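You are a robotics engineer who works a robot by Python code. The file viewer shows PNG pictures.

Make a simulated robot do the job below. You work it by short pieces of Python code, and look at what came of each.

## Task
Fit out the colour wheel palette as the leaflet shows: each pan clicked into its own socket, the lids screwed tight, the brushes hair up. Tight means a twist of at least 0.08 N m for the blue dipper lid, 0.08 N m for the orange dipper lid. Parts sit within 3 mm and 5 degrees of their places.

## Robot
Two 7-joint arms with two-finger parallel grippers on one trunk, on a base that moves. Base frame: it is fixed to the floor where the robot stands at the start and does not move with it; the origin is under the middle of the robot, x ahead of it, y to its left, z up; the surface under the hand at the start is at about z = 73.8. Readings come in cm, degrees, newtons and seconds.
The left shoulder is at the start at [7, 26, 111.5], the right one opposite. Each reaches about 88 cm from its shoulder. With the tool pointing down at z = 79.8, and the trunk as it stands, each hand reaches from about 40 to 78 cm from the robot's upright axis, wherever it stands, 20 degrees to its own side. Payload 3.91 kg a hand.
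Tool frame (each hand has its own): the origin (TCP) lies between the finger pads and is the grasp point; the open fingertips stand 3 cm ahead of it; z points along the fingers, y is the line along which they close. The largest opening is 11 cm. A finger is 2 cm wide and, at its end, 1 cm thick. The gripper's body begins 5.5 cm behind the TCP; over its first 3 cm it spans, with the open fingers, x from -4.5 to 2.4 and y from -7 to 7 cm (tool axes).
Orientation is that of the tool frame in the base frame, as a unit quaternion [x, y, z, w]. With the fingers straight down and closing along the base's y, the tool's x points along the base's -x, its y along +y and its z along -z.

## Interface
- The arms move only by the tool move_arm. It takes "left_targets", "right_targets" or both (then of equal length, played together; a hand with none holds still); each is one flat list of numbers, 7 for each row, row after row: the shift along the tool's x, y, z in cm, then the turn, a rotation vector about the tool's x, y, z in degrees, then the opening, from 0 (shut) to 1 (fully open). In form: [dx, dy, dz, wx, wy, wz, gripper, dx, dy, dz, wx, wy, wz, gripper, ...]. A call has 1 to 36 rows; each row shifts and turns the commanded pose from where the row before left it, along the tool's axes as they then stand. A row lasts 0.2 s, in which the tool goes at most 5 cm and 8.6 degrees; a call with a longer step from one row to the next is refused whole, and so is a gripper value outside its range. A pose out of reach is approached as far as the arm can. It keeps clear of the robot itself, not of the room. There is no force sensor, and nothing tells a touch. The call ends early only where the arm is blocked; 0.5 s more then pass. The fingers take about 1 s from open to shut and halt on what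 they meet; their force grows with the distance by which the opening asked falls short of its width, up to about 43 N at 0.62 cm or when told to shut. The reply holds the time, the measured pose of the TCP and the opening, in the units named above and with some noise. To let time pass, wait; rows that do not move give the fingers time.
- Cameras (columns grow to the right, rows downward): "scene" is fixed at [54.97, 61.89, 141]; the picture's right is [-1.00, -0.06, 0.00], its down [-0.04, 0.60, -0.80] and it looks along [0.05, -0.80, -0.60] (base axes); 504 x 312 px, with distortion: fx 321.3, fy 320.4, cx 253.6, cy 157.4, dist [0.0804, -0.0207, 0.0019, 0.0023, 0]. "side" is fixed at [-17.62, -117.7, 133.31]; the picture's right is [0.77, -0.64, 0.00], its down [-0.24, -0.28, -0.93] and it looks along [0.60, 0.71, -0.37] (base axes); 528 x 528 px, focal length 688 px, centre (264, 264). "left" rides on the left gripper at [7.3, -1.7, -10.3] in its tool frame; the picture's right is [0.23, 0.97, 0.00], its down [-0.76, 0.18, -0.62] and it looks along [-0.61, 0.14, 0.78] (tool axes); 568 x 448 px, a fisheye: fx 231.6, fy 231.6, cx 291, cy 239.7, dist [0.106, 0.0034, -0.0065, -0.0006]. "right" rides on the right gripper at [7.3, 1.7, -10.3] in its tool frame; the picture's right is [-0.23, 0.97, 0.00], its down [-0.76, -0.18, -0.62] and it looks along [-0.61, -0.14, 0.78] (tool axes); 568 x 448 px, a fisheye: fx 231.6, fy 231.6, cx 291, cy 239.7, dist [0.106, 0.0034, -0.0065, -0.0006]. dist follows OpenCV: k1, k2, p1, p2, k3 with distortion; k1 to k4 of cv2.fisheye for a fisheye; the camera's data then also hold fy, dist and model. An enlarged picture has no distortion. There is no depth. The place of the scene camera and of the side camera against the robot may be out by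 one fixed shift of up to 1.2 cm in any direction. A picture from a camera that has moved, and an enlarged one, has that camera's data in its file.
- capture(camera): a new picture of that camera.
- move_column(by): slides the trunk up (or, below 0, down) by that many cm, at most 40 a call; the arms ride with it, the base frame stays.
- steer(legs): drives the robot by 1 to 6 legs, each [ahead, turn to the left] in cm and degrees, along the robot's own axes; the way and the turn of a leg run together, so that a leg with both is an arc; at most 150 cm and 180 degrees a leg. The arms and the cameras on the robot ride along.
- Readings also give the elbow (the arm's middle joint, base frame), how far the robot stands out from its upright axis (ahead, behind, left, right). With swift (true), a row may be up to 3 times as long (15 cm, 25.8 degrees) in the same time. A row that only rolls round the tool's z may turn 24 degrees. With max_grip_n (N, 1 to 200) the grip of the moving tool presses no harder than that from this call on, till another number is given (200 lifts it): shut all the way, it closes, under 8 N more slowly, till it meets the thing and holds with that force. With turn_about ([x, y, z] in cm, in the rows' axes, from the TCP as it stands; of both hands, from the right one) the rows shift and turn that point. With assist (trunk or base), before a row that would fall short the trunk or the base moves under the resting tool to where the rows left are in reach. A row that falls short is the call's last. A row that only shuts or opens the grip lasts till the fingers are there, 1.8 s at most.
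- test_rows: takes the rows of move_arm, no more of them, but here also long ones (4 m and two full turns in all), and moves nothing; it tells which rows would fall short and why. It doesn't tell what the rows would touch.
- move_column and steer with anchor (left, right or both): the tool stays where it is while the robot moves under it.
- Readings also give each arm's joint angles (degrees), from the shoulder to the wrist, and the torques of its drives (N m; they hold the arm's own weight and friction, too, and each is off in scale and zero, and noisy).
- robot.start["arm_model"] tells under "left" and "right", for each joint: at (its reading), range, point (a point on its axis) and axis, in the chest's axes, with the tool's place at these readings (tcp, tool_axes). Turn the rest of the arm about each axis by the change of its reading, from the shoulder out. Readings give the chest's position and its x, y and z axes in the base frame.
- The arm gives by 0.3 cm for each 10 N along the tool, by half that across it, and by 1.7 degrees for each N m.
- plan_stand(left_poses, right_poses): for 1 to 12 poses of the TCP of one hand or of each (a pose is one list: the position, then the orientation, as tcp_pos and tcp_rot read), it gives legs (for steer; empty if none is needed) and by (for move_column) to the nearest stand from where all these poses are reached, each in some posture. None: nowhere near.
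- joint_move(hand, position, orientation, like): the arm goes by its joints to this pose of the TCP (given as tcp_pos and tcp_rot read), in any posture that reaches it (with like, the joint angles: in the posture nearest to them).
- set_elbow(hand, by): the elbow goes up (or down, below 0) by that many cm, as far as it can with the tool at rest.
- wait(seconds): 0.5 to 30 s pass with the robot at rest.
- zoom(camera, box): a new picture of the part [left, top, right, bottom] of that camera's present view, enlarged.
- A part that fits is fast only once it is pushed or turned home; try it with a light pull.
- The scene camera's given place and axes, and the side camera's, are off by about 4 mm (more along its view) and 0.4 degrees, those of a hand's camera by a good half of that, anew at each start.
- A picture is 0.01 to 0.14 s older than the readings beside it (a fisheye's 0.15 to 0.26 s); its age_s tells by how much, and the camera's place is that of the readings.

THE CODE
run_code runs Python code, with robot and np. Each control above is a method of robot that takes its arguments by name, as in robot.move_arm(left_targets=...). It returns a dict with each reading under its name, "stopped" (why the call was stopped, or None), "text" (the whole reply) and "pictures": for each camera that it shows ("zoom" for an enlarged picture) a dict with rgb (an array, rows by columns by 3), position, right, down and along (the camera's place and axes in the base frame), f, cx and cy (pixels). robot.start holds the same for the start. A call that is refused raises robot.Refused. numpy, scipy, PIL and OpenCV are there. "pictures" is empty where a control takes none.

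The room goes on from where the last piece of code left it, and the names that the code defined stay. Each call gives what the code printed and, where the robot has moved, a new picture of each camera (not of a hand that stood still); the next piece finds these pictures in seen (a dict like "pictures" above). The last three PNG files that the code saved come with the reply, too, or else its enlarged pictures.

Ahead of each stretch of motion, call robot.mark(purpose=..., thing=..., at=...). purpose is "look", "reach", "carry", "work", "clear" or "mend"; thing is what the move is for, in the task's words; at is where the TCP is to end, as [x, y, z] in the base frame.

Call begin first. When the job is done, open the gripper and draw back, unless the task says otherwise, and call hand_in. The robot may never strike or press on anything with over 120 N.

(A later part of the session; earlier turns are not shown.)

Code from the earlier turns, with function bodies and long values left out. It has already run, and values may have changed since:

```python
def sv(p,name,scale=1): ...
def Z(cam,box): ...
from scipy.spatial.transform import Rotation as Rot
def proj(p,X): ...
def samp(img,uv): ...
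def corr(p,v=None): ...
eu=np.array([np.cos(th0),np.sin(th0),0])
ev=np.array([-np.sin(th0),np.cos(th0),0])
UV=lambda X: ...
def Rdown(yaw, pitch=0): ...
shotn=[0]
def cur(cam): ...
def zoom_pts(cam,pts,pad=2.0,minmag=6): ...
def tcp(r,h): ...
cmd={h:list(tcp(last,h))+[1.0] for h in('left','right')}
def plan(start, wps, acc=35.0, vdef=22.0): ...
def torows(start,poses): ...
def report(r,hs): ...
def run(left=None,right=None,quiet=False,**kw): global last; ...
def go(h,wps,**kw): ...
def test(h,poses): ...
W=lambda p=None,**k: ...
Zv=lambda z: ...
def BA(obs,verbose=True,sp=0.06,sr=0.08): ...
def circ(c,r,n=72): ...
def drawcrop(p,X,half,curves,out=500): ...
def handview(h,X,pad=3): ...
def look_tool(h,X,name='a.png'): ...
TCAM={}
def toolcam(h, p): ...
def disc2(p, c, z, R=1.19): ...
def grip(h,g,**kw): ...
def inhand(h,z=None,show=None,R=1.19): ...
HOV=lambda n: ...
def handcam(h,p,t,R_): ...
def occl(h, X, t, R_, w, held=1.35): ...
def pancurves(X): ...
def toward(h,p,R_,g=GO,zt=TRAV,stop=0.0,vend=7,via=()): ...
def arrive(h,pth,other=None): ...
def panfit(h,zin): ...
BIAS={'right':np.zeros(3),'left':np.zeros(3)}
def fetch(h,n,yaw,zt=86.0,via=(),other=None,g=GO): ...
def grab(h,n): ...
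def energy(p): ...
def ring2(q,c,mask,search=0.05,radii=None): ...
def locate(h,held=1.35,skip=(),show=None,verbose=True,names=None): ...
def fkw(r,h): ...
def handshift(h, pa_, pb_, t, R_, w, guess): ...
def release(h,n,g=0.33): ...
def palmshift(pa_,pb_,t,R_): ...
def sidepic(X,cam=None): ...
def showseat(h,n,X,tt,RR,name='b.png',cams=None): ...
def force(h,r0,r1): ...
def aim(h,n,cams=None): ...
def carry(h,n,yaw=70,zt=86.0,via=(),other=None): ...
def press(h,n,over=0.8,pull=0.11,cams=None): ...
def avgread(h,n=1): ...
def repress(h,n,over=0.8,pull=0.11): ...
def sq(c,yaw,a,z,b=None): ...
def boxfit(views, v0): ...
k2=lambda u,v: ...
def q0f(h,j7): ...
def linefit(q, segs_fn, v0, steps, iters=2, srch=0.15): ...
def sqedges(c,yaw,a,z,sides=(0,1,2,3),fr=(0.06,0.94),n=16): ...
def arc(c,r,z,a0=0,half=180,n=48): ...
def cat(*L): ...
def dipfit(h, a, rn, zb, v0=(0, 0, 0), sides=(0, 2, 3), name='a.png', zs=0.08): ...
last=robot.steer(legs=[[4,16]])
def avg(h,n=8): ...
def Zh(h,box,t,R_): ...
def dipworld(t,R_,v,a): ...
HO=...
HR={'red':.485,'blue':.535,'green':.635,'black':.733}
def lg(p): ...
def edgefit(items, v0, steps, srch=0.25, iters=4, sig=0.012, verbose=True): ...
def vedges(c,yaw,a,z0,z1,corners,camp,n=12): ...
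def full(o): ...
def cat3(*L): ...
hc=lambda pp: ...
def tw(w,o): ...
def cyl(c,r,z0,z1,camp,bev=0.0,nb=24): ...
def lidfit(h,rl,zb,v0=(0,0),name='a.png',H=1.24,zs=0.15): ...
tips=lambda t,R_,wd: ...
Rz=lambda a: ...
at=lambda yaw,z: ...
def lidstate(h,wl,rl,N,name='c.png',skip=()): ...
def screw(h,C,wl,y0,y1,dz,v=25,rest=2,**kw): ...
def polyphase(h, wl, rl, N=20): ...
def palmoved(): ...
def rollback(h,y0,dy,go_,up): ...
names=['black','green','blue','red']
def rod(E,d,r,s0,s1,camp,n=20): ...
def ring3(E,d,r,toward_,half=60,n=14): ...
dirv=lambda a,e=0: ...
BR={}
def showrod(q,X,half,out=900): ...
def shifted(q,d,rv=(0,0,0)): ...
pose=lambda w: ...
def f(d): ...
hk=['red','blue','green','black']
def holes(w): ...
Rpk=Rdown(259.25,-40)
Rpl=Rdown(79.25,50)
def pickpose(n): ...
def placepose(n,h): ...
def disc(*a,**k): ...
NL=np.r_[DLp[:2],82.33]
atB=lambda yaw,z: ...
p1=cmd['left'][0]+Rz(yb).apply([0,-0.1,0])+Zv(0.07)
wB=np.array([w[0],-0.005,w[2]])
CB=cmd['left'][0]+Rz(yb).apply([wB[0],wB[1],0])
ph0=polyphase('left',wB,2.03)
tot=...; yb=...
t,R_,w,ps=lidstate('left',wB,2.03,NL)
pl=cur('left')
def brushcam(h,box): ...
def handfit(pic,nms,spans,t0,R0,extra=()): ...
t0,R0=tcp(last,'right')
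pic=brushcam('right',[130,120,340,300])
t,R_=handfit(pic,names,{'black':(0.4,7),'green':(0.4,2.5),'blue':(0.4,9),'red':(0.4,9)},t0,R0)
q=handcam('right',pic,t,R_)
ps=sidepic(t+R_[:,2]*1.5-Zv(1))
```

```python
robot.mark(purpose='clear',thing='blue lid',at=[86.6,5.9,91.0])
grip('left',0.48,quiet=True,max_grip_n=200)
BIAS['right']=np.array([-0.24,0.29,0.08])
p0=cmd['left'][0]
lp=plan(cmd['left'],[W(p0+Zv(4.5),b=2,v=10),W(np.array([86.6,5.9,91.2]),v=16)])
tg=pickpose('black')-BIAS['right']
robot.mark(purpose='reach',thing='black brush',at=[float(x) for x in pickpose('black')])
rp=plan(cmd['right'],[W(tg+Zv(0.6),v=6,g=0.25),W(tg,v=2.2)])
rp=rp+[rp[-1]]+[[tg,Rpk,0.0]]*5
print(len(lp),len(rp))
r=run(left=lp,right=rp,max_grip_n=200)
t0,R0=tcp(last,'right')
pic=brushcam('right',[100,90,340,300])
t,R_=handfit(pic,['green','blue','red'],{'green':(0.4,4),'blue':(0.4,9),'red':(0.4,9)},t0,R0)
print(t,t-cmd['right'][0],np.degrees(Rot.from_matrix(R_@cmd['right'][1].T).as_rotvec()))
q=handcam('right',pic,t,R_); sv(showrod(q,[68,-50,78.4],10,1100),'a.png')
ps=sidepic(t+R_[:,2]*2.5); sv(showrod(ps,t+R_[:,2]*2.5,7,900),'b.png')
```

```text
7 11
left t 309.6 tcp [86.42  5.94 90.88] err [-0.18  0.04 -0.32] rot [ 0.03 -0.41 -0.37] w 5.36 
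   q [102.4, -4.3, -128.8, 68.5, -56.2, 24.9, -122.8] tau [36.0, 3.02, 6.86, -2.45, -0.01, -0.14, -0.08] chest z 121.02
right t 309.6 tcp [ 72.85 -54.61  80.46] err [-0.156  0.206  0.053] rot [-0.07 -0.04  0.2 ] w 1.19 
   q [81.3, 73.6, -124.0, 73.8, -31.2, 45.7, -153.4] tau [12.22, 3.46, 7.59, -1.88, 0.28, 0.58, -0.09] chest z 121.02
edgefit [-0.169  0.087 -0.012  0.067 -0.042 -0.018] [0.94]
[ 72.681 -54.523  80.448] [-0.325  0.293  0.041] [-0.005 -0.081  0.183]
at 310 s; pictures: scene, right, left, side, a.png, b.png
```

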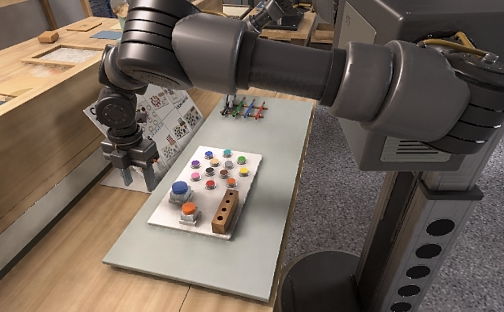

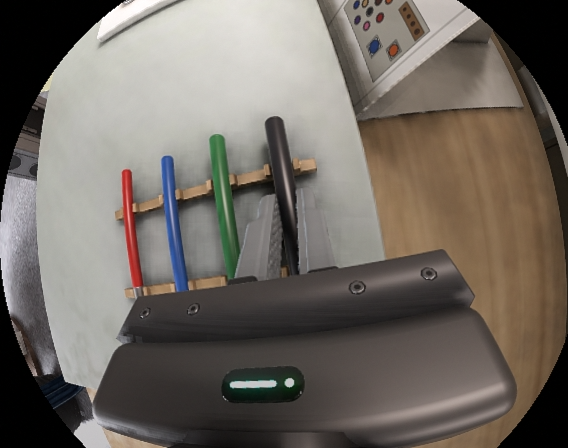

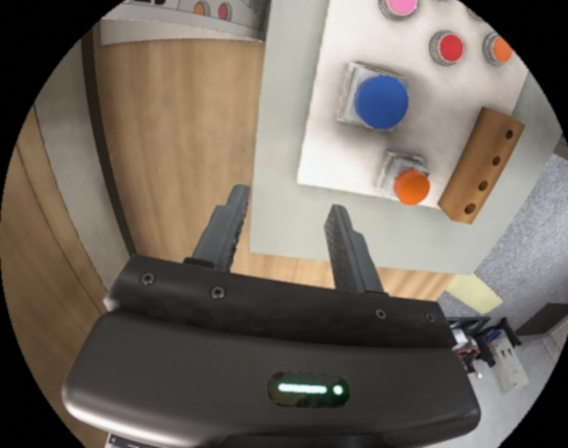

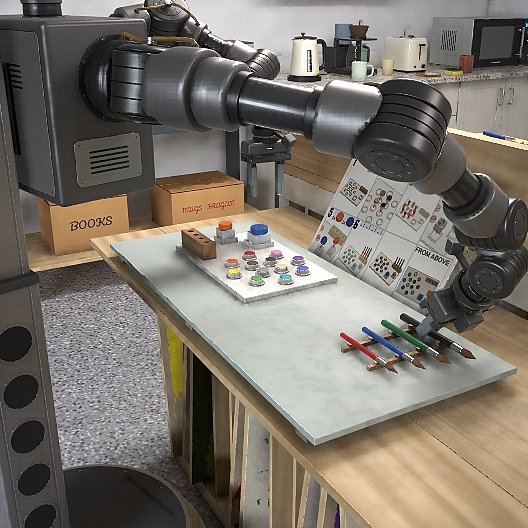

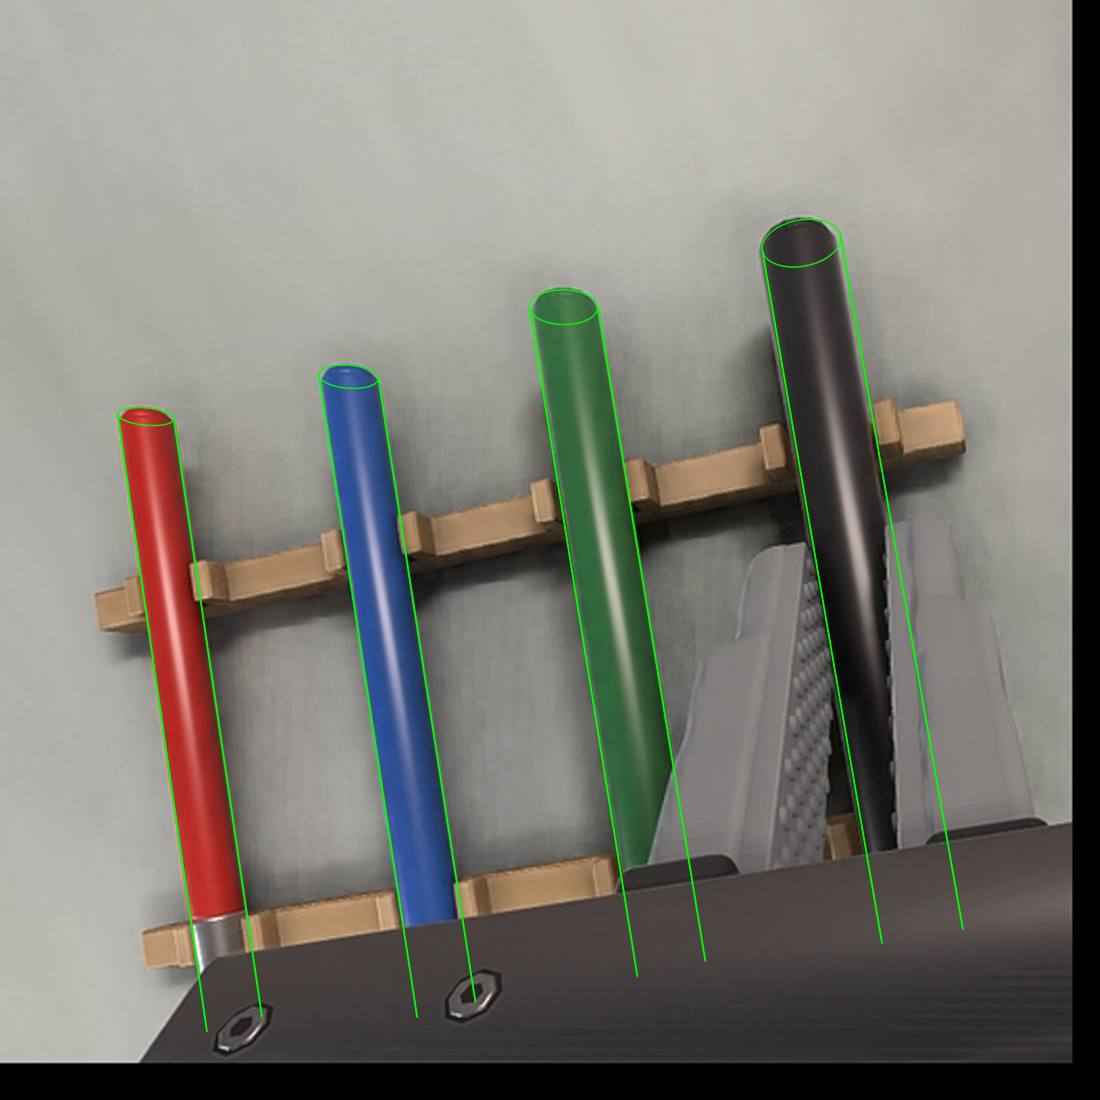

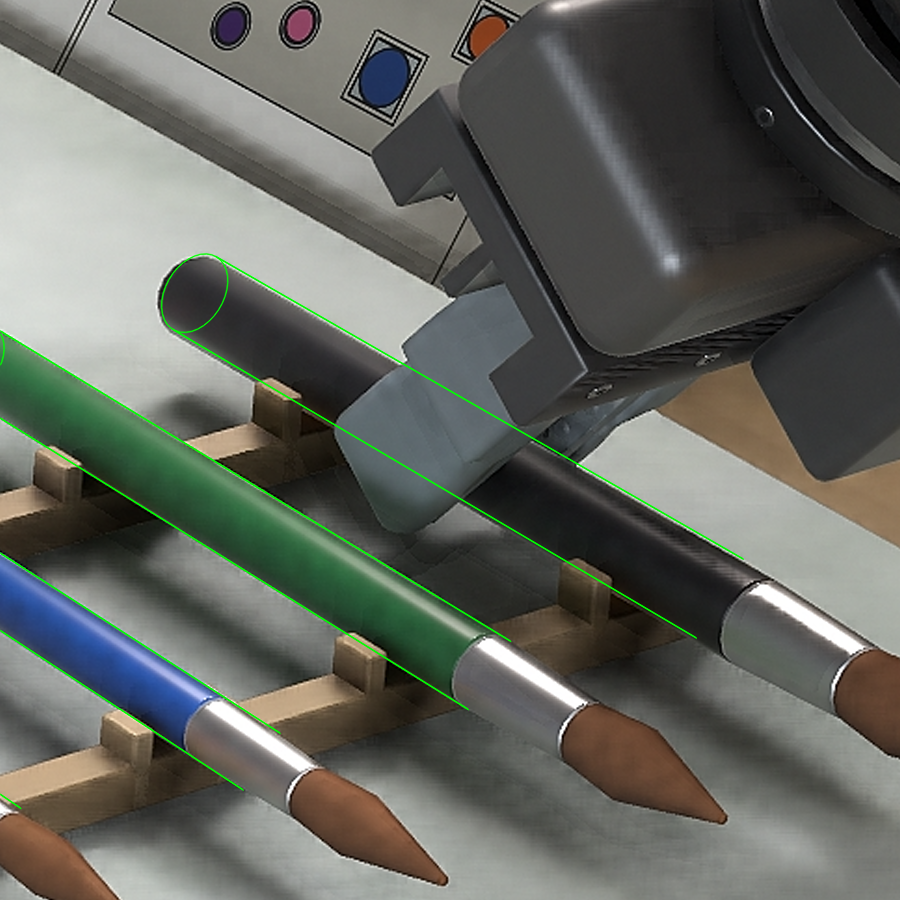

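```python
def inhand(n,t,R_):
    E=R_.T@(BR[n][:3]-t); d=R_.T@dirv(BR[n][3]); print('in hand',E,d)
    E[1]=0; d[1]=0; return E,d/np.linalg.norm(d)
def placeR(d):
    # turn Rpl about its y so that the brush stands upright
    a=np.arctan2(d[0],d[2])-np.arctan2(*(Rpl.T@Zv(1))[[0,2]]); return Rpl@Rot.from_euler('y',-a).as_matrix()
def rollmid(Ra,Rb,sign,f):
    rv=Rot.from_matrix(Ra.T@Rb).as_rotvec(); a=np.linalg.norm(rv); ax=rv/a
    if ax[2]*sign<0: ax=-ax; a=2*np.pi-a
    return Ra@Rot.from_rotvec(ax*a*f).as_matrix()
BP=np.array([-0.2,0.3,0.12]); HOV=0.55
def carrypath(n,Eh,dh):
    Rp=placeR(dh); tg=HO[n]+Zv(HOV)-Rp@Eh-BP; p0,R0=cmd['right'][:2]
    a=p0+Zv(5.0); b=tg+Zv(2.2)
    wps=[W(a,v=12,b=2.5)]
    for f in(1/3,2/3): wps.append(W(a+(b-a)*f+Zv(2.0),R=rollmid(R0,Rp,1,f),v=26,b=6))
    wps+=[W(b,R=Rp,v=26,b=1.3),W(tg+Zv(0.6),v=6),W(tg,v=2.0)]
    return plan(cmd['right'],wps)
Eh,dh=inhand('black',t,R_)
pth=carrypath('black',Eh,dh); print(len(pth), placeR(dh)@dh)
for p_,R1,g in pth[::2]:
    print(UV(p_+R1@Eh).round(1),UV(p_+R1@(Eh+dh*17.8)).round(1),UV(p_+R1@np.array([10,1.8,-10.4])).round(1))
print(test('right',pth[:36]))
```

```text
in hand [4.783 0.102 6.415] [-0.766 -0.003 -0.643]
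29 [-0. -0.  1.]
[[ 82.  -32.4  79.2]] [[ 82.  -50.2  79.2]] [[ 83.8 -39.2  95.5]]
[[ 81.9 -31.4  83.7]] [[ 81.3 -49.2  83.7]] [[ 84.  -38.3  99.9]]
[[ 81.5 -26.5  84.7]] [[ 77.6 -43.8  85.2]] [[ 85.3 -33.9 100.3]]
[[ 80.9 -21.4  85.5]] [[ 73.8 -37.7  87.1]] [[ 86.2 -29.8 100.2]]
[[ 80.2 -16.5  86.1]] [[ 70.5 -31.1  89.4]] [[ 86.5 -26.   99.6]]
[[ 79.2 -11.8  86.3]] [[ 67.6 -24.2  91.7]] [[ 86.  -22.6  98.5]]
[[77.9 -7.2 86.1]] [[ 65.4 -17.1  94. ]] [[ 84.7 -19.4  96.9]]
[[76.2 -2.6 85.9]] [[ 63.8 -10.   96.3]] [[ 82.5 -16.1  95.4]]
[[74.2  2.1 85.7]] [[62.9 -2.9 98.5]] [[ 79.4 -12.6  94. ]]
[[71.9  6.8 85.2]] [[ 62.6   3.9 100.1]] [[75.7 -8.8 92.7]]
[[69.4 11.7 84.8]] [[ 62.8  10.4 101.3]] [[71.3 -4.5 91.6]]
[[66.7 16.9 84.5]] [[ 63.4  16.5 102. ]] [[66.7  0.5 91.2]]
[[64.5 21.  84.5]] [[ 63.9  21.  102.3]] [[63.   4.7 91.3]]
[[64.  21.8 82.8]] [[ 64.   21.8 100.6]] [[62.3  5.6 89.6]]
[[64.  21.8 82.3]] [[ 64.   21.8 100.1]] [[62.3  5.6 89.1]]
every row is in reach
at 310 s; pictures: scene, side
```

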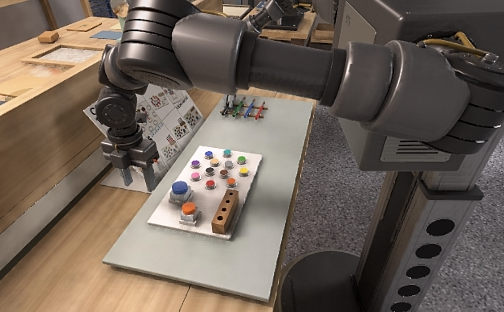

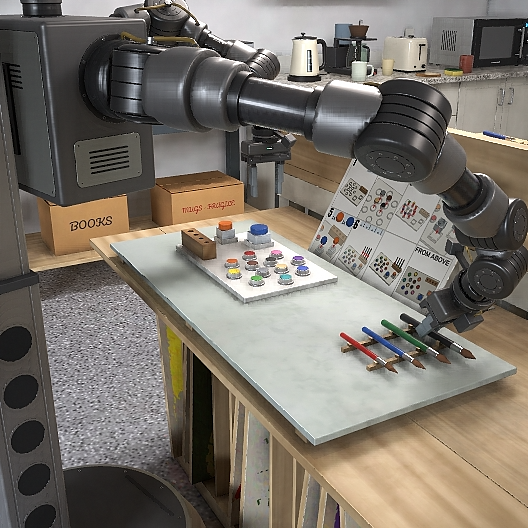

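```python
robot.mark(purpose='carry',thing='black brush',at=[float(x) for x in pth[-1][0]-Zv(4.0)])
r=arrive('right',pth)
def views(n,cams=('right','left','side','scene')):
    V={}
    for c in cams:
        X=np.array([HO[n]+Zv(4.0),HO[n]-Zv(0.5)])
        p=zoom_pts(c,X,pad=2.2)
        V[c]=corr(p) if c in('side','scene') else handcam(c,p,*tcp(last,c))
    return V
V=views('black')
t,R_=tcp(last,'right'); E=t+R_@Eh; d=R_@dh; print(E-HO['black'],d)
def showins(V,n,E,d,name='a.png',half=2.6,zc=1.2):
    ims=[]
    for c,q in V.items():
        o=rod(E,d,BR[n][4]-0.01,0,4.5,q['position'],2)[0]
        ims.append(drawcrop(q,HO[n]+Zv(zc),half,[o[:2],o[2:],ring3(E,d,BR[n][4]-0.01,eu,180,36)[0],circ(HO[n],HR[n])],640))
    while len(ims)<4: ims.append(ims[0]*0)
    sv(np.vstack([np.hstack(ims[:2]),np.hstack(ims[2:])]),name)
showins(V,'black',E,d)
```

```text
right t 316.1 tcp [66.49  7.75 90.3 ] err [-0.169  0.107  0.209] rot [0.19 0.35 0.18] w 1.19 
   q [76.2, 18.0, -103.1, 119.8, -26.7, -32.2, 90.4] tau [18.15, -0.85, 10.23, 2.83, 1.39, 0.2, -0.07] chest z 120.41
[-0.021 -0.166  0.643] [ 0.006 -0.003  1.   ]
at 316 s; pictures: scene, right, side, a.png
```

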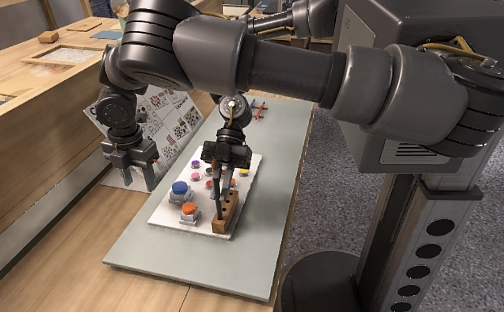

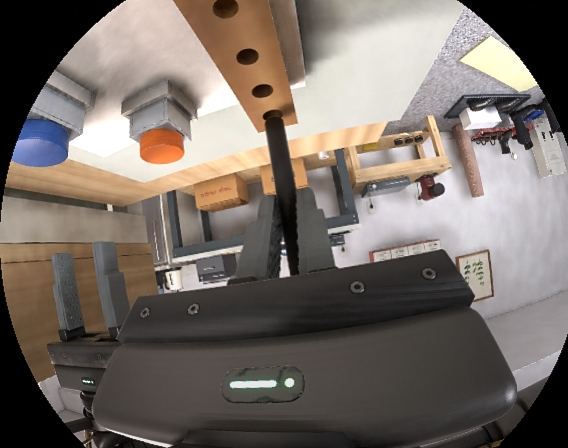

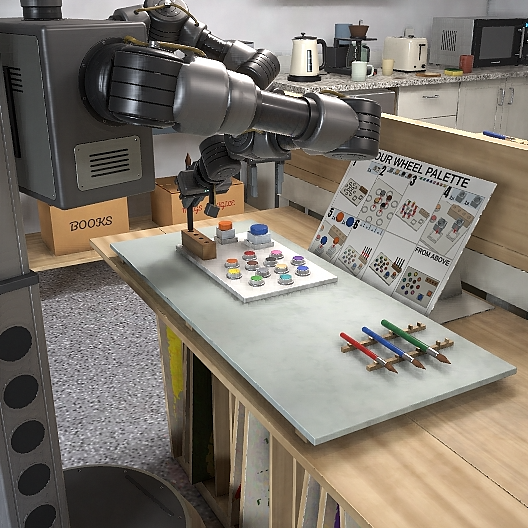

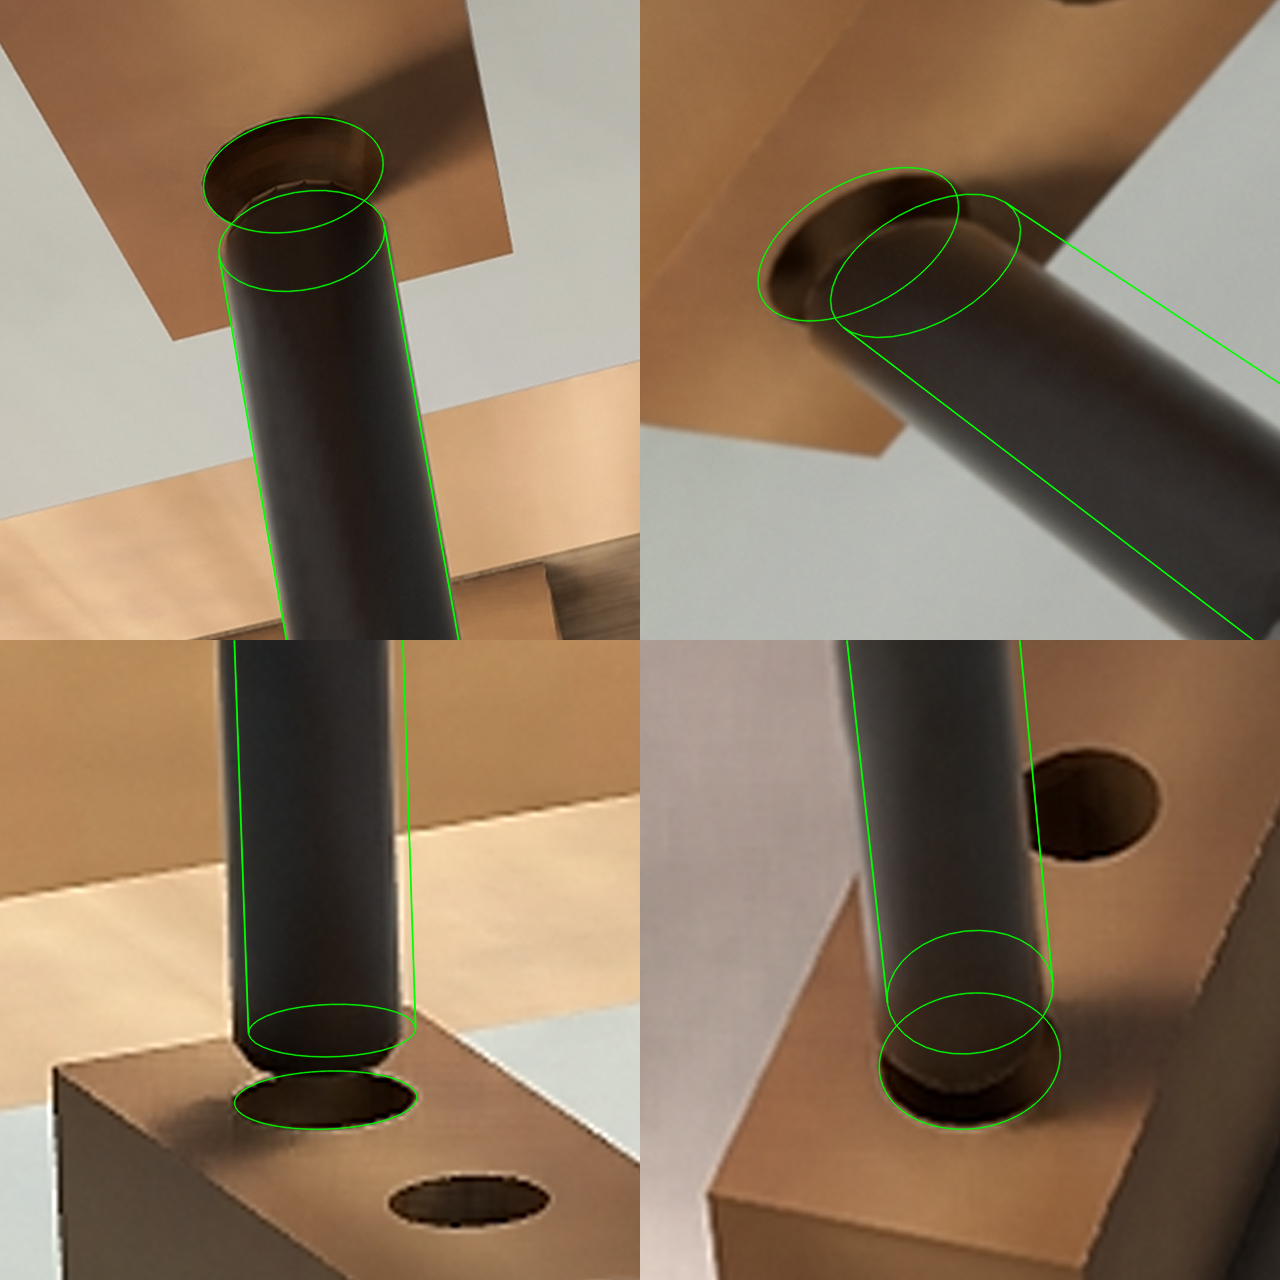

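```python
def holearcs(n,q):
    # hole rims that the brushes don't hide
    L=[]; a0=np.degrees(np.arctan2(*(q['position']-HO[n])[[1,0]]))
    L.append(arc(HO[n],HR[n],HO[n][2],a0,80,30))
    i=hk.index(n)
    if i>0: L.append(arc(HO[hk[i-1]],HR[hk[i-1]],HO[n][2],a0,180,30))
    return cat3(*L)
def insfit(V,n,E0,d0,use=('right','left','side','scene'),srch=0.4,span=(0.35,3.8)):
    Q={}
    for c in use:
        q=V[c]; w=edgefit([(q,lambda w:shifted(q,w),lambda w:holearcs(n,q),1)],np.zeros(3),np.full(3,0.12),srch=0.22,iters=4,sig=0.02,verbose=False); Q[c]=shifted(q,w); print(c,w.round(2),end=' ')
    print()
    dd=lambda w:(lambda x:x/np.linalg.norm(x))(d0+np.r_[np.radians(w[2:4]),0])
    EE=lambda w:E0+np.r_[w[:2],0]
    # coarse search first
    def sc(w):
        s=0
        for c in use:
            q=Q[c]; X,N,_=rod(EE(w),dd(w),BR[n][4]-0.01,*span,q['position'],10)
            s+=np.mean(np.minimum(np.linalg.norm(samp(lg(q),proj(q,X+N*0.04))-samp(lg(q),proj(q,X-N*0.04)),axis=1),0.6))
        return s
    g=np.arange(-srch,srch+1e-6,0.04); w0=max(((sc(np.r_[x,y,0,0,0]),x,y) for x in g for y in g))[1:]
    its=[(Q[c],(lambda q:lambda w:q)(Q[c]),(lambda q:lambda w:rod(EE(w),dd(w),w[4],*span,q['position'],20))(Q[c]),{'scene':0.5}.get(c,1)) for c in use]
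    w=edgefit(its,np.r_[w0,0,0,BR[n][4]-0.01],np.array([.2,.2,.6,.6,.02]),srch=0.1,iters=3,sig=0.02)
    return EE(w),dd(w),Q
E1,d1,Q=insfit(V,'black',E,d); print('err',E1-HO['black'],'tilt',np.degrees(d1[:2]))
showins(Q,'black',E1,d1)
```

```text
right [ 0.01  0.04 -0.01] left [ 0.06 -0.02 -0.06] side [ 0.01 -0.01  0.  ] scene [ 0.01  0.03 -0.02] 
edgefit [0.052 0.256 0.049 0.202 0.673] [1.0, 1.0, 1.0, 1.0]
err [0.031 0.09  0.643] tilt [0.396 0.013]
at 316 s; pictures: a.png
```

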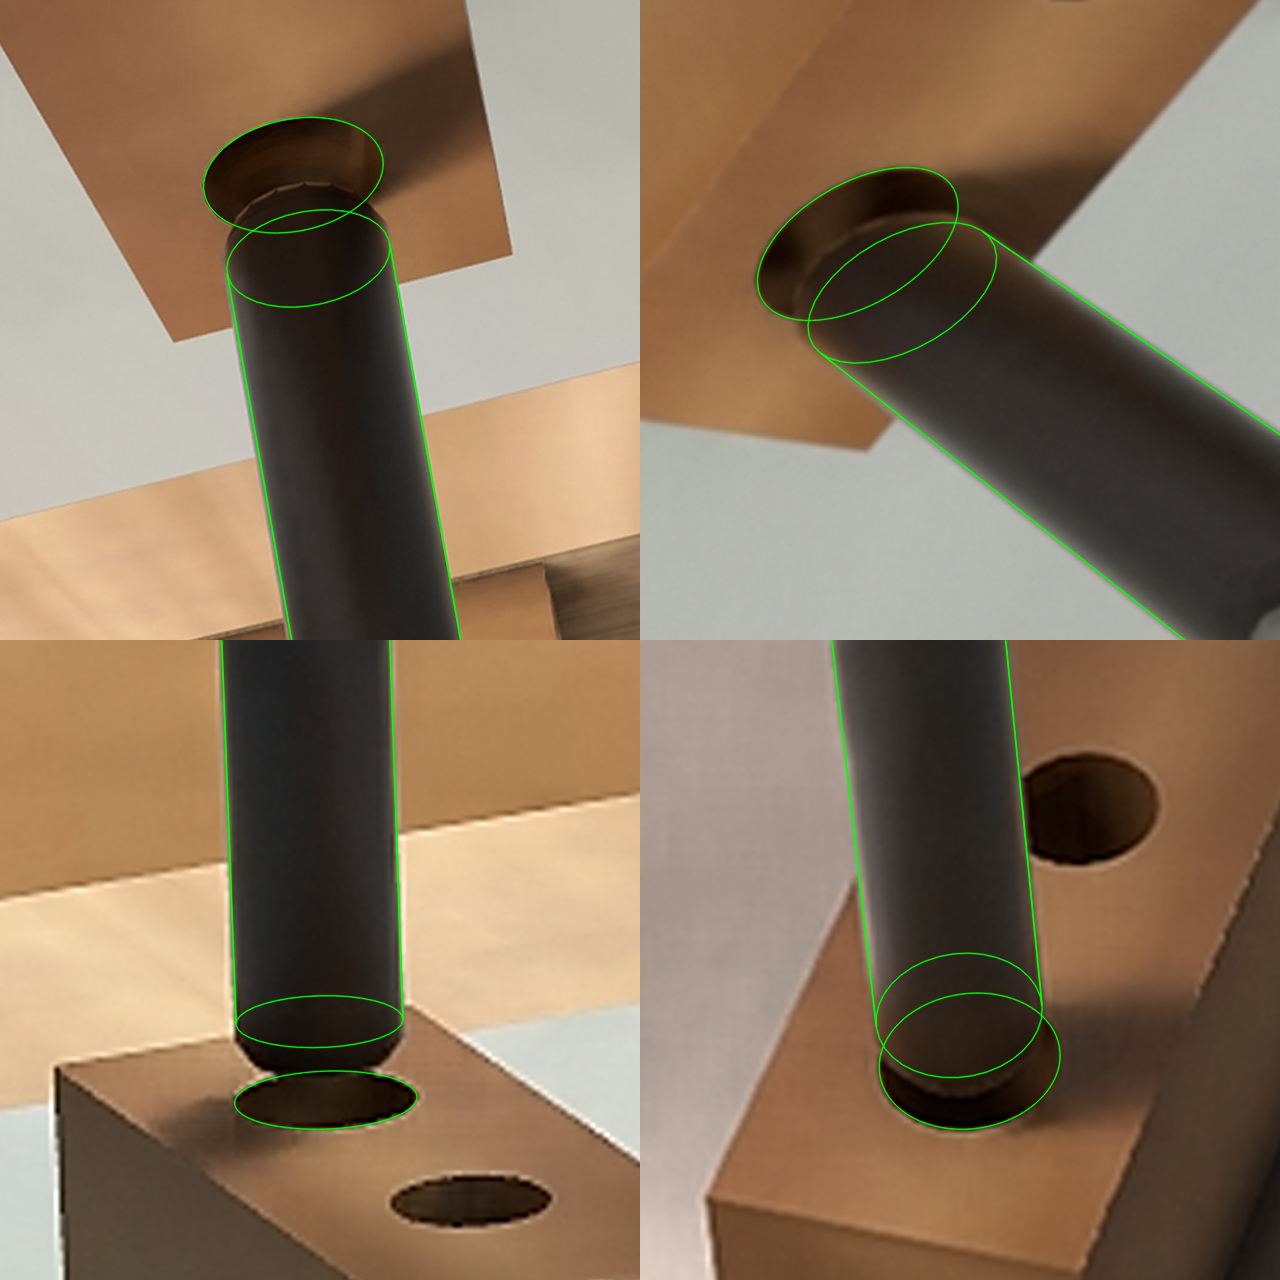

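```python
def insert(n,E1,gap,depth=3.5):
    global rpre
    rpre=last; p0=cmd['right'][0].copy(); c=np.r_[(HO[n]-E1)[:2],0]
    pth=plan(cmd['right'],[W(p0+c-Zv(gap*0.5),v=1.2,b=0.1),W(p0+c-Zv(gap+0.6),v=1.6),W(p0+c-Zv(gap+depth-0.5),v=3.5),W(p0+c-Zv(gap+depth),v=1.6)])
    r=run(right=pth+[pth[-1]]*2); print('force',force('right',rpre,r))
    return r
r=insert('black',E1,0.36,3.5)
t,R_=tcp(last,'right')
ps=sidepic(HO['black']+Zv(3)); sv(ps,'b.png',1.4)
pl=handcam('left',zoom_pts('left',np.array([HO['black']+Zv(4),HO['black']]),pad=2.5),*tcp(last,'left')); sv(pl,'c.png',1.2)
pr_=zoom_pts('right',np.array([HO['black']+Zv(3),HO['black']]),pad=2.5); sv(pr_,'a.png',1.2)
```

```text
right t 318.6 tcp [66.58  7.81 86.34] err [-0.048  0.257  0.109] rot [0.19 0.35 0.18] w 1.19 
   q [70.4, 18.6, -104.2, 116.0, -22.3, -32.0, 82.2] tau [18.11, -0.59, 9.59, 2.81, 1.32, 0.24, -0.04] chest z 120.41
force [-0.259 -0.819 -0.566]
at 319 s; pictures: scene, right, side, b.png, c.png, a.png
```

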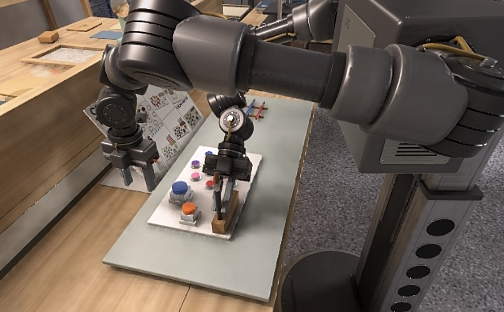

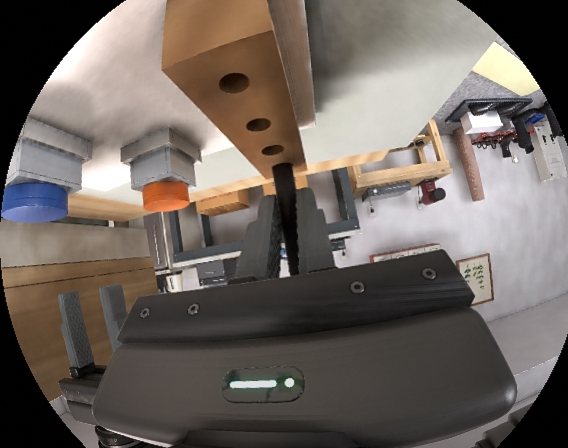

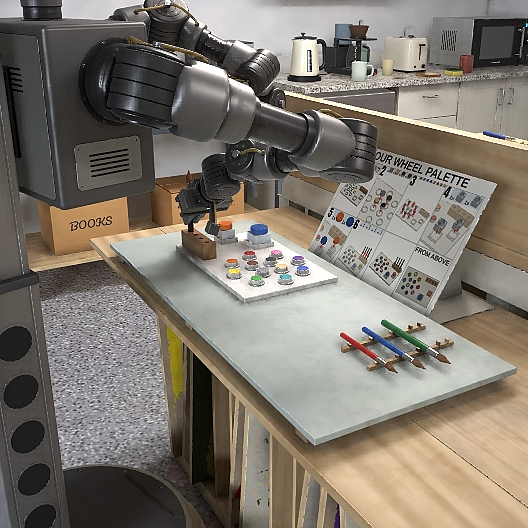

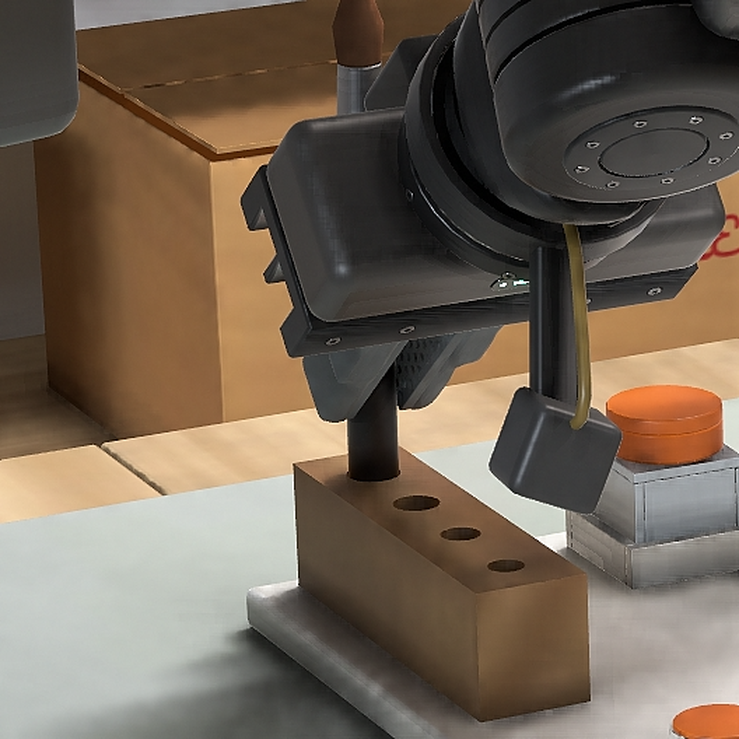

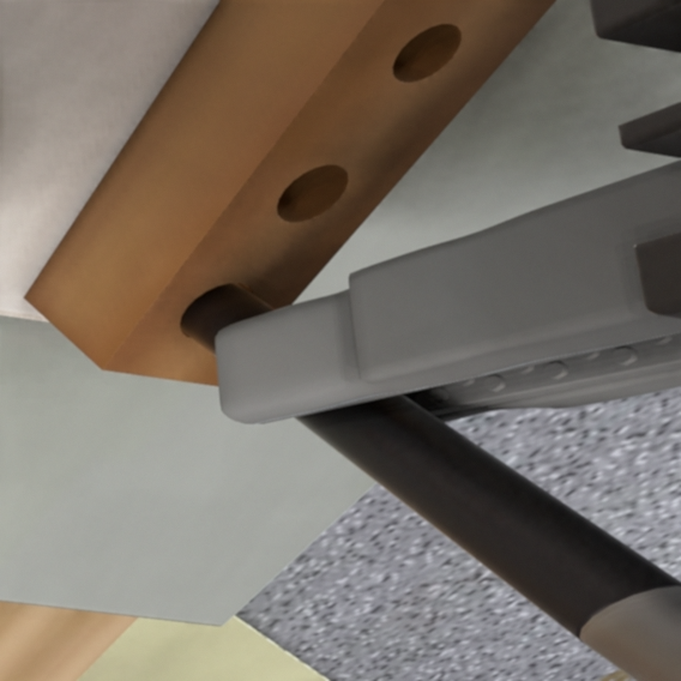

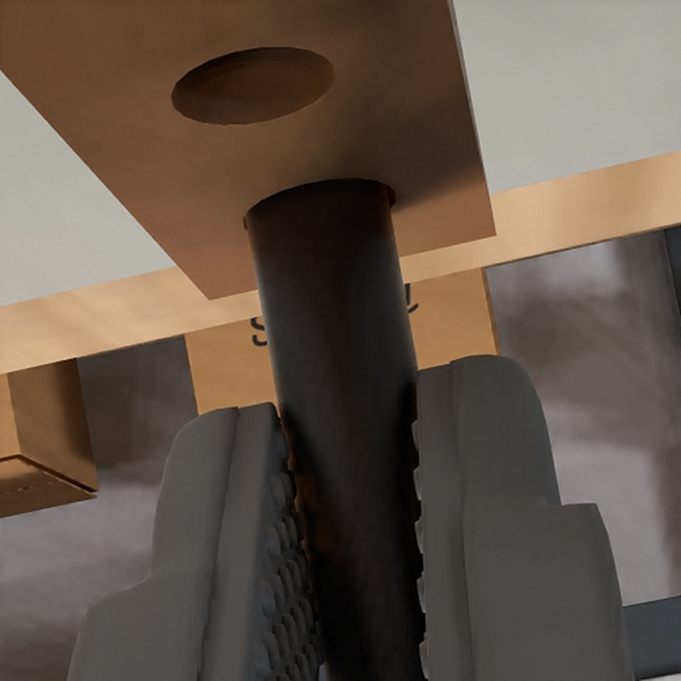

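```python
def setdown(n):
    p0,R0=cmd['right'][:2]
    r=run(right=[[p0-Zv(0.18),R0,0.0]]*2,quiet=True); print('force',force('right',rpre,r))
    robot.mark(purpose='clear',thing=n+' brush',at=[float(x) for x in p0-R0[:,2]*5])
    grip('right',0.26,quiet=True)
def topick(n,up=0.4):
    p0,R0=cmd['right'][:2]; tg=pickpose(n)-BIAS['right']+Zv(up)
    a=p0-R0[:,2]*5.5; b=tg+Zv(5.0)
    wps=[W(a,v=11,b=2.0)]
    for f in(1/3,2/3): wps.append(W(a+(b-a)*f+Zv(1.0),R=rollmid(R0,Rpk,-1,f),v=26,b=6))
    wps+=[W(b,R=Rpk,g=0.25,v=26,b=2.2),W(tg+Zv(0.7),v=8),W(tg,v=2.2)]
    return plan(cmd['right'],wps)
def pickview(n):
    t0,R0=tcp(last,'right'); i=names.index(n); nms=names[i:]
    X=np.vstack([[BR[k][:3],BR[k][:3]+dirv(BR[k][3])*6] for k in nms])
    pic=zoom_pts('right',X,pad=1.6)
    sp={k:((0.4,3.5) if k==n else (0.4,4.5) if names.index(k)==i+1 else (0.4,7)) for k in nms}
    t,R_=handfit(pic,nms,sp,t0+np.array([-0.12,0.08,-0.04]),R0)
    print('cam-cmd',t-cmd['right'][0],np.degrees(Rot.from_matrix(R_@cmd['right'][1].T).as_rotvec()))
    q=handcam('right',pic,t,R_); sv(showrod(q,X.mean(0),6.5,900),'a.png')
    return t,R_
setdown('black')
BIAS['right']=np.array([-0.3,0.29,0.06])
robot.mark(purpose='reach',thing='green brush',at=[float(x) for x in pickpose('green')])
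pth=topick('green'); print(len(pth),test('right',pth[:36]))
r=arrive('right',pth)
t,R_=pickview('green'); print('to go',pickpose('green')-t)
ps=sidepic(np.array([HO['black'],HO['black']+Zv(15)]).mean(0)); 
ps=corr(zoom_pts('side',np.array([HO['black']-Zv(4),HO['black']+Zv(16)]),pad=2)); sv(ps,'b.png',1.5)
ps=sidepic(t+R_[:,2]*2.5); sv(showrod(ps,t+R_[:,2]*2.5,7,900),'c.png')
```

```text
force [-0.236  0.58  -3.641]
30 every row is in reach
right t 327.0 tcp [ 68.46 -53.73  80.89] err [-0.207  0.26   0.132] rot [-0.02  0.19  0.02] w 2.81 
   q [82.4, 80.8, -122.9, 84.1, -34.0, 40.0, -154.9] tau [10.07, 3.03, 7.88, -0.44, 0.29, 0.62, -0.04] chest z 120.54
edgefit [-0.032 -0.04  -0.04   0.077  0.03   0.036] [0.91]
cam-cmd [-0.359  0.3    0.052] [0.054 0.223 0.059]
to go [ 0.059 -0.01  -0.392]
at 327 s; pictures: scene, right, side, a.png, b.png, c.png
```

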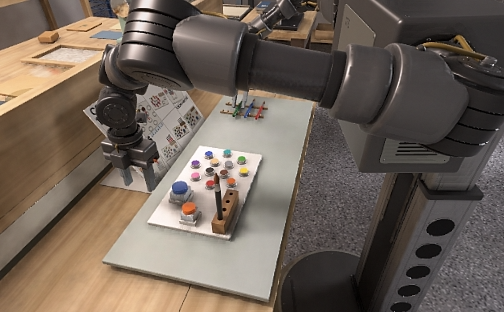

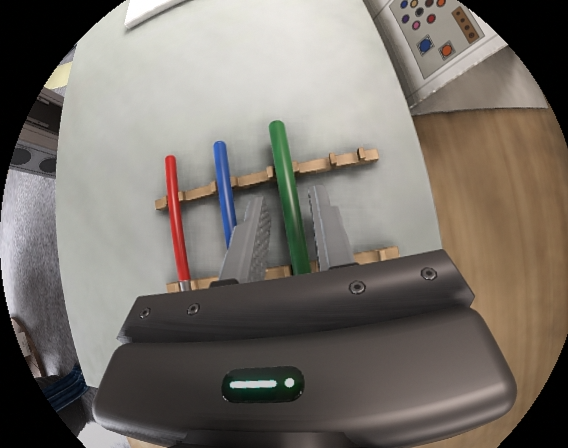

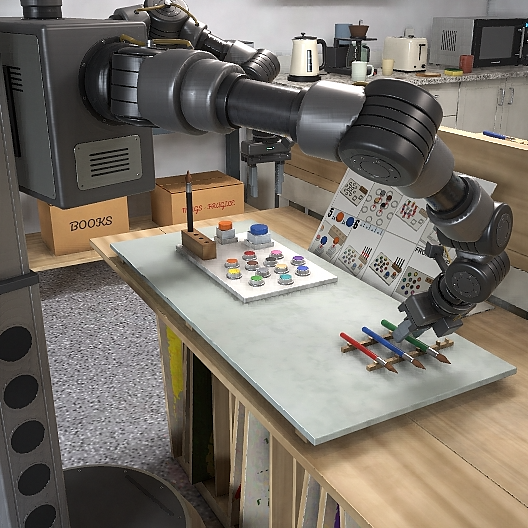

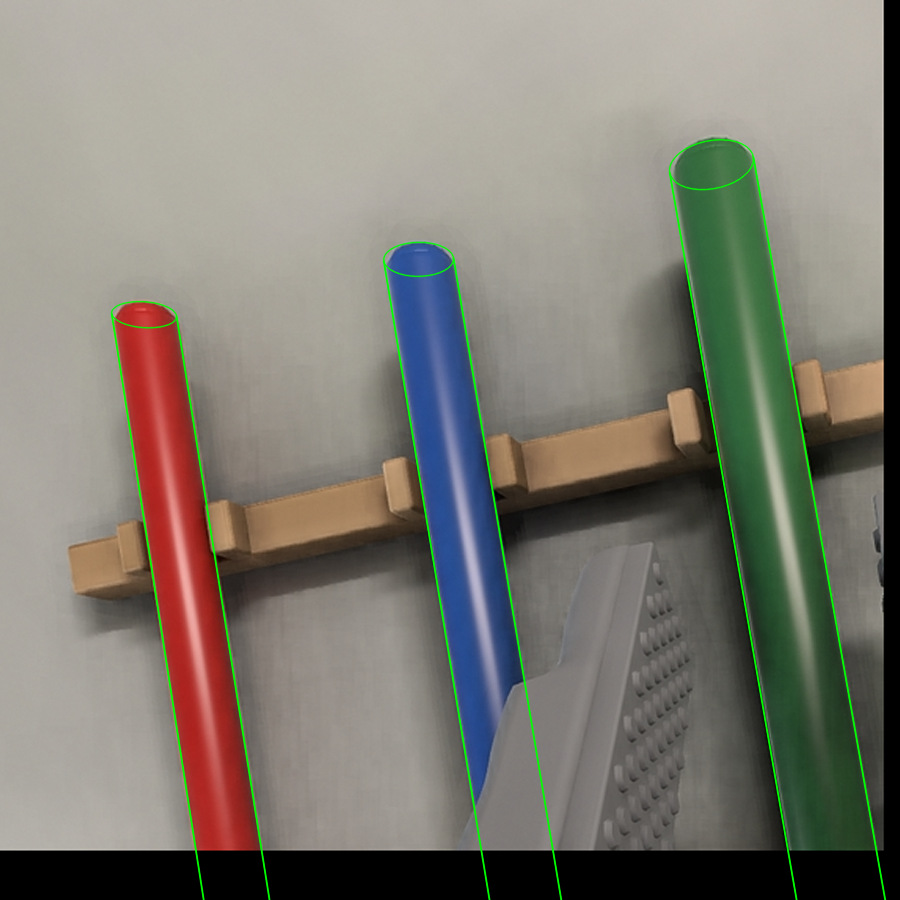

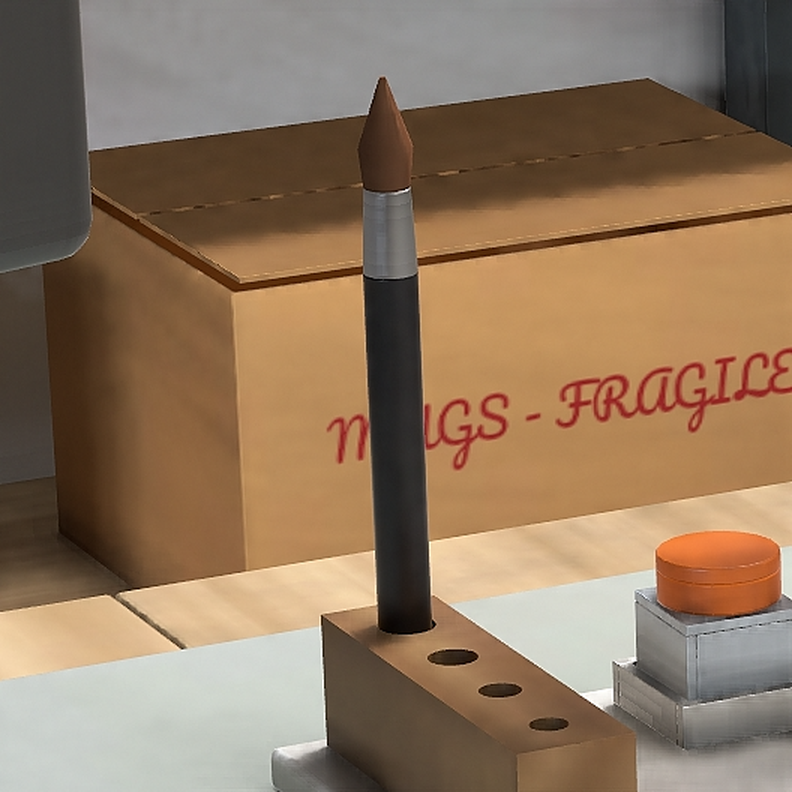

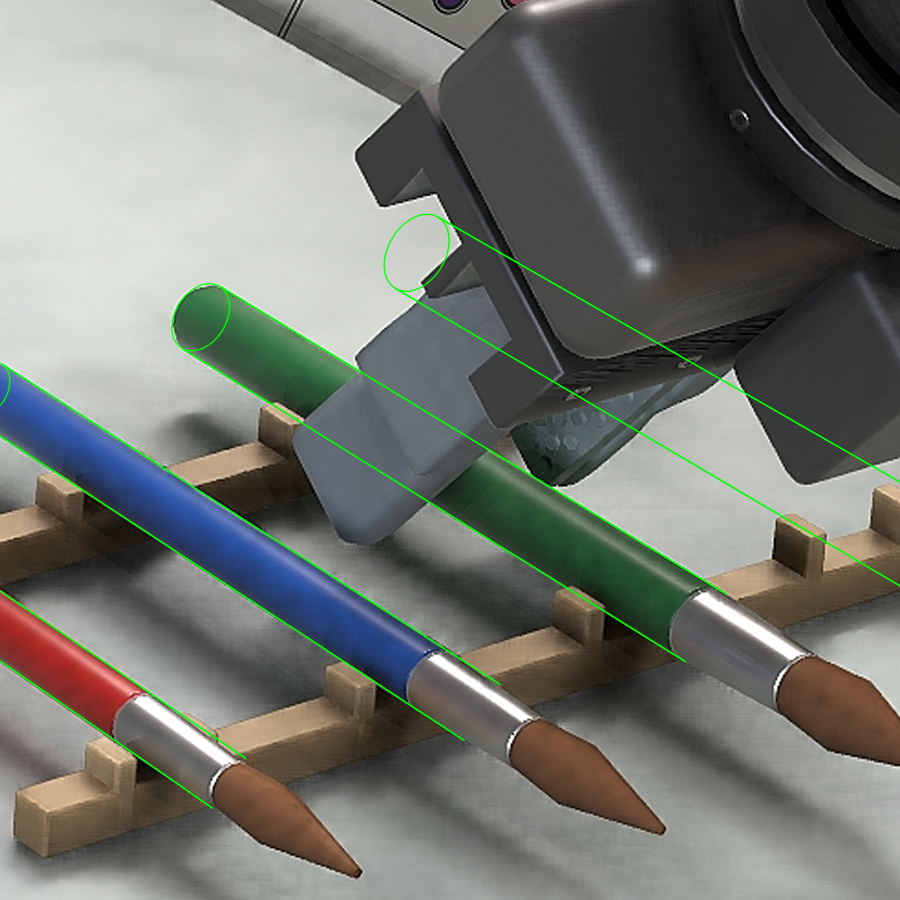

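```python
def pickcarry(n,t):
    global Eh,dh,V,E1,d1,Q
    mv=pickpose(n)-t; assert np.abs(mv[:2]).max()<0.35 and -0.7<mv[2]<0
    p1=cmd['right'][0]+mv
    pth=plan(cmd['right'],[W(p1,v=1.8,g=0.21)])
    run(right=pth+[pth[-1]],quiet=True); grip('right',0.0)
    assert last['right_grip_width']>2*BR[n][4]-0.3
    t,R_=pickview(n); Eh,dh=inhand(n,t,R_)
    pth=carrypath(n,Eh,dh); tx=test('right',pth[:36]); print(tx); assert 'every' in tx
    robot.mark(purpose='carry',thing=n+' brush',at=[float(x) for x in pth[-1][0]-Zv(4.0)])
    r=arrive('right',pth)
    V=views(n); t,R_=tcp(last,'right'); E=t+R_@Eh; d=R_@dh; E[2]=HO[n][2]+HOV
    E1,d1,Q=insfit(V,n,E+np.array([0.03,0.2,0]),d,use=('right','left','side')); print('err',E1-HO[n],'tilt',np.degrees(d1[:2]))
    Q['scene']=V['scene']; showins(Q,n,E1,d1,'b.png')
BP=np.array([-0.17,0.38,0.13]); HOV=0.65
pickcarry('green',t)
```

```text
right t 328.7 tcp [ 68.57 -53.75  80.49] err [-0.155  0.25   0.124] rot [0.06 0.21 0.2 ] w 1.02 
   q [81.5, 80.2, -122.9, 83.5, -33.0, 40.3, -154.6] tau [9.92, 2.45, 8.54, -0.83, 0.46, 0.69, -0.1] chest z 120.54
edgefit [-0.042  0.021 -0.037  0.049  0.051 -0.033] [0.92]
cam-cmd [-0.317  0.351  0.047] [0.104 0.257 0.172]
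in hand [4.702 0.004 6.449] [-0.765 -0.003 -0.644]
every row is in reach
right t 335.2 tcp [65.91  4.88 90.32] err [-0.161  0.233  0.178] rot [-0.07 -0.11  0.23] w 1.02 
   q [77.1, 22.3, -105.1, 124.2, -24.9, -32.8, 89.0] tau [18.47, 0.2, 9.88, 2.55, 1.32, 0.17, -0.01] chest z 120.49
right [-0.06  0.03 -0.01] left [ 0.05 -0.01 -0.07] side [ 0.01 -0.01  0.  ] 
edgefit [-0.088 -0.073  0.1   -0.047  0.581] [1.0, 1.0, 1.0]
err [-0.043 -0.027  0.65 ] tilt [-0.005  0.018]
at 335 s; pictures: scene, right, side, a.png, b.png
```

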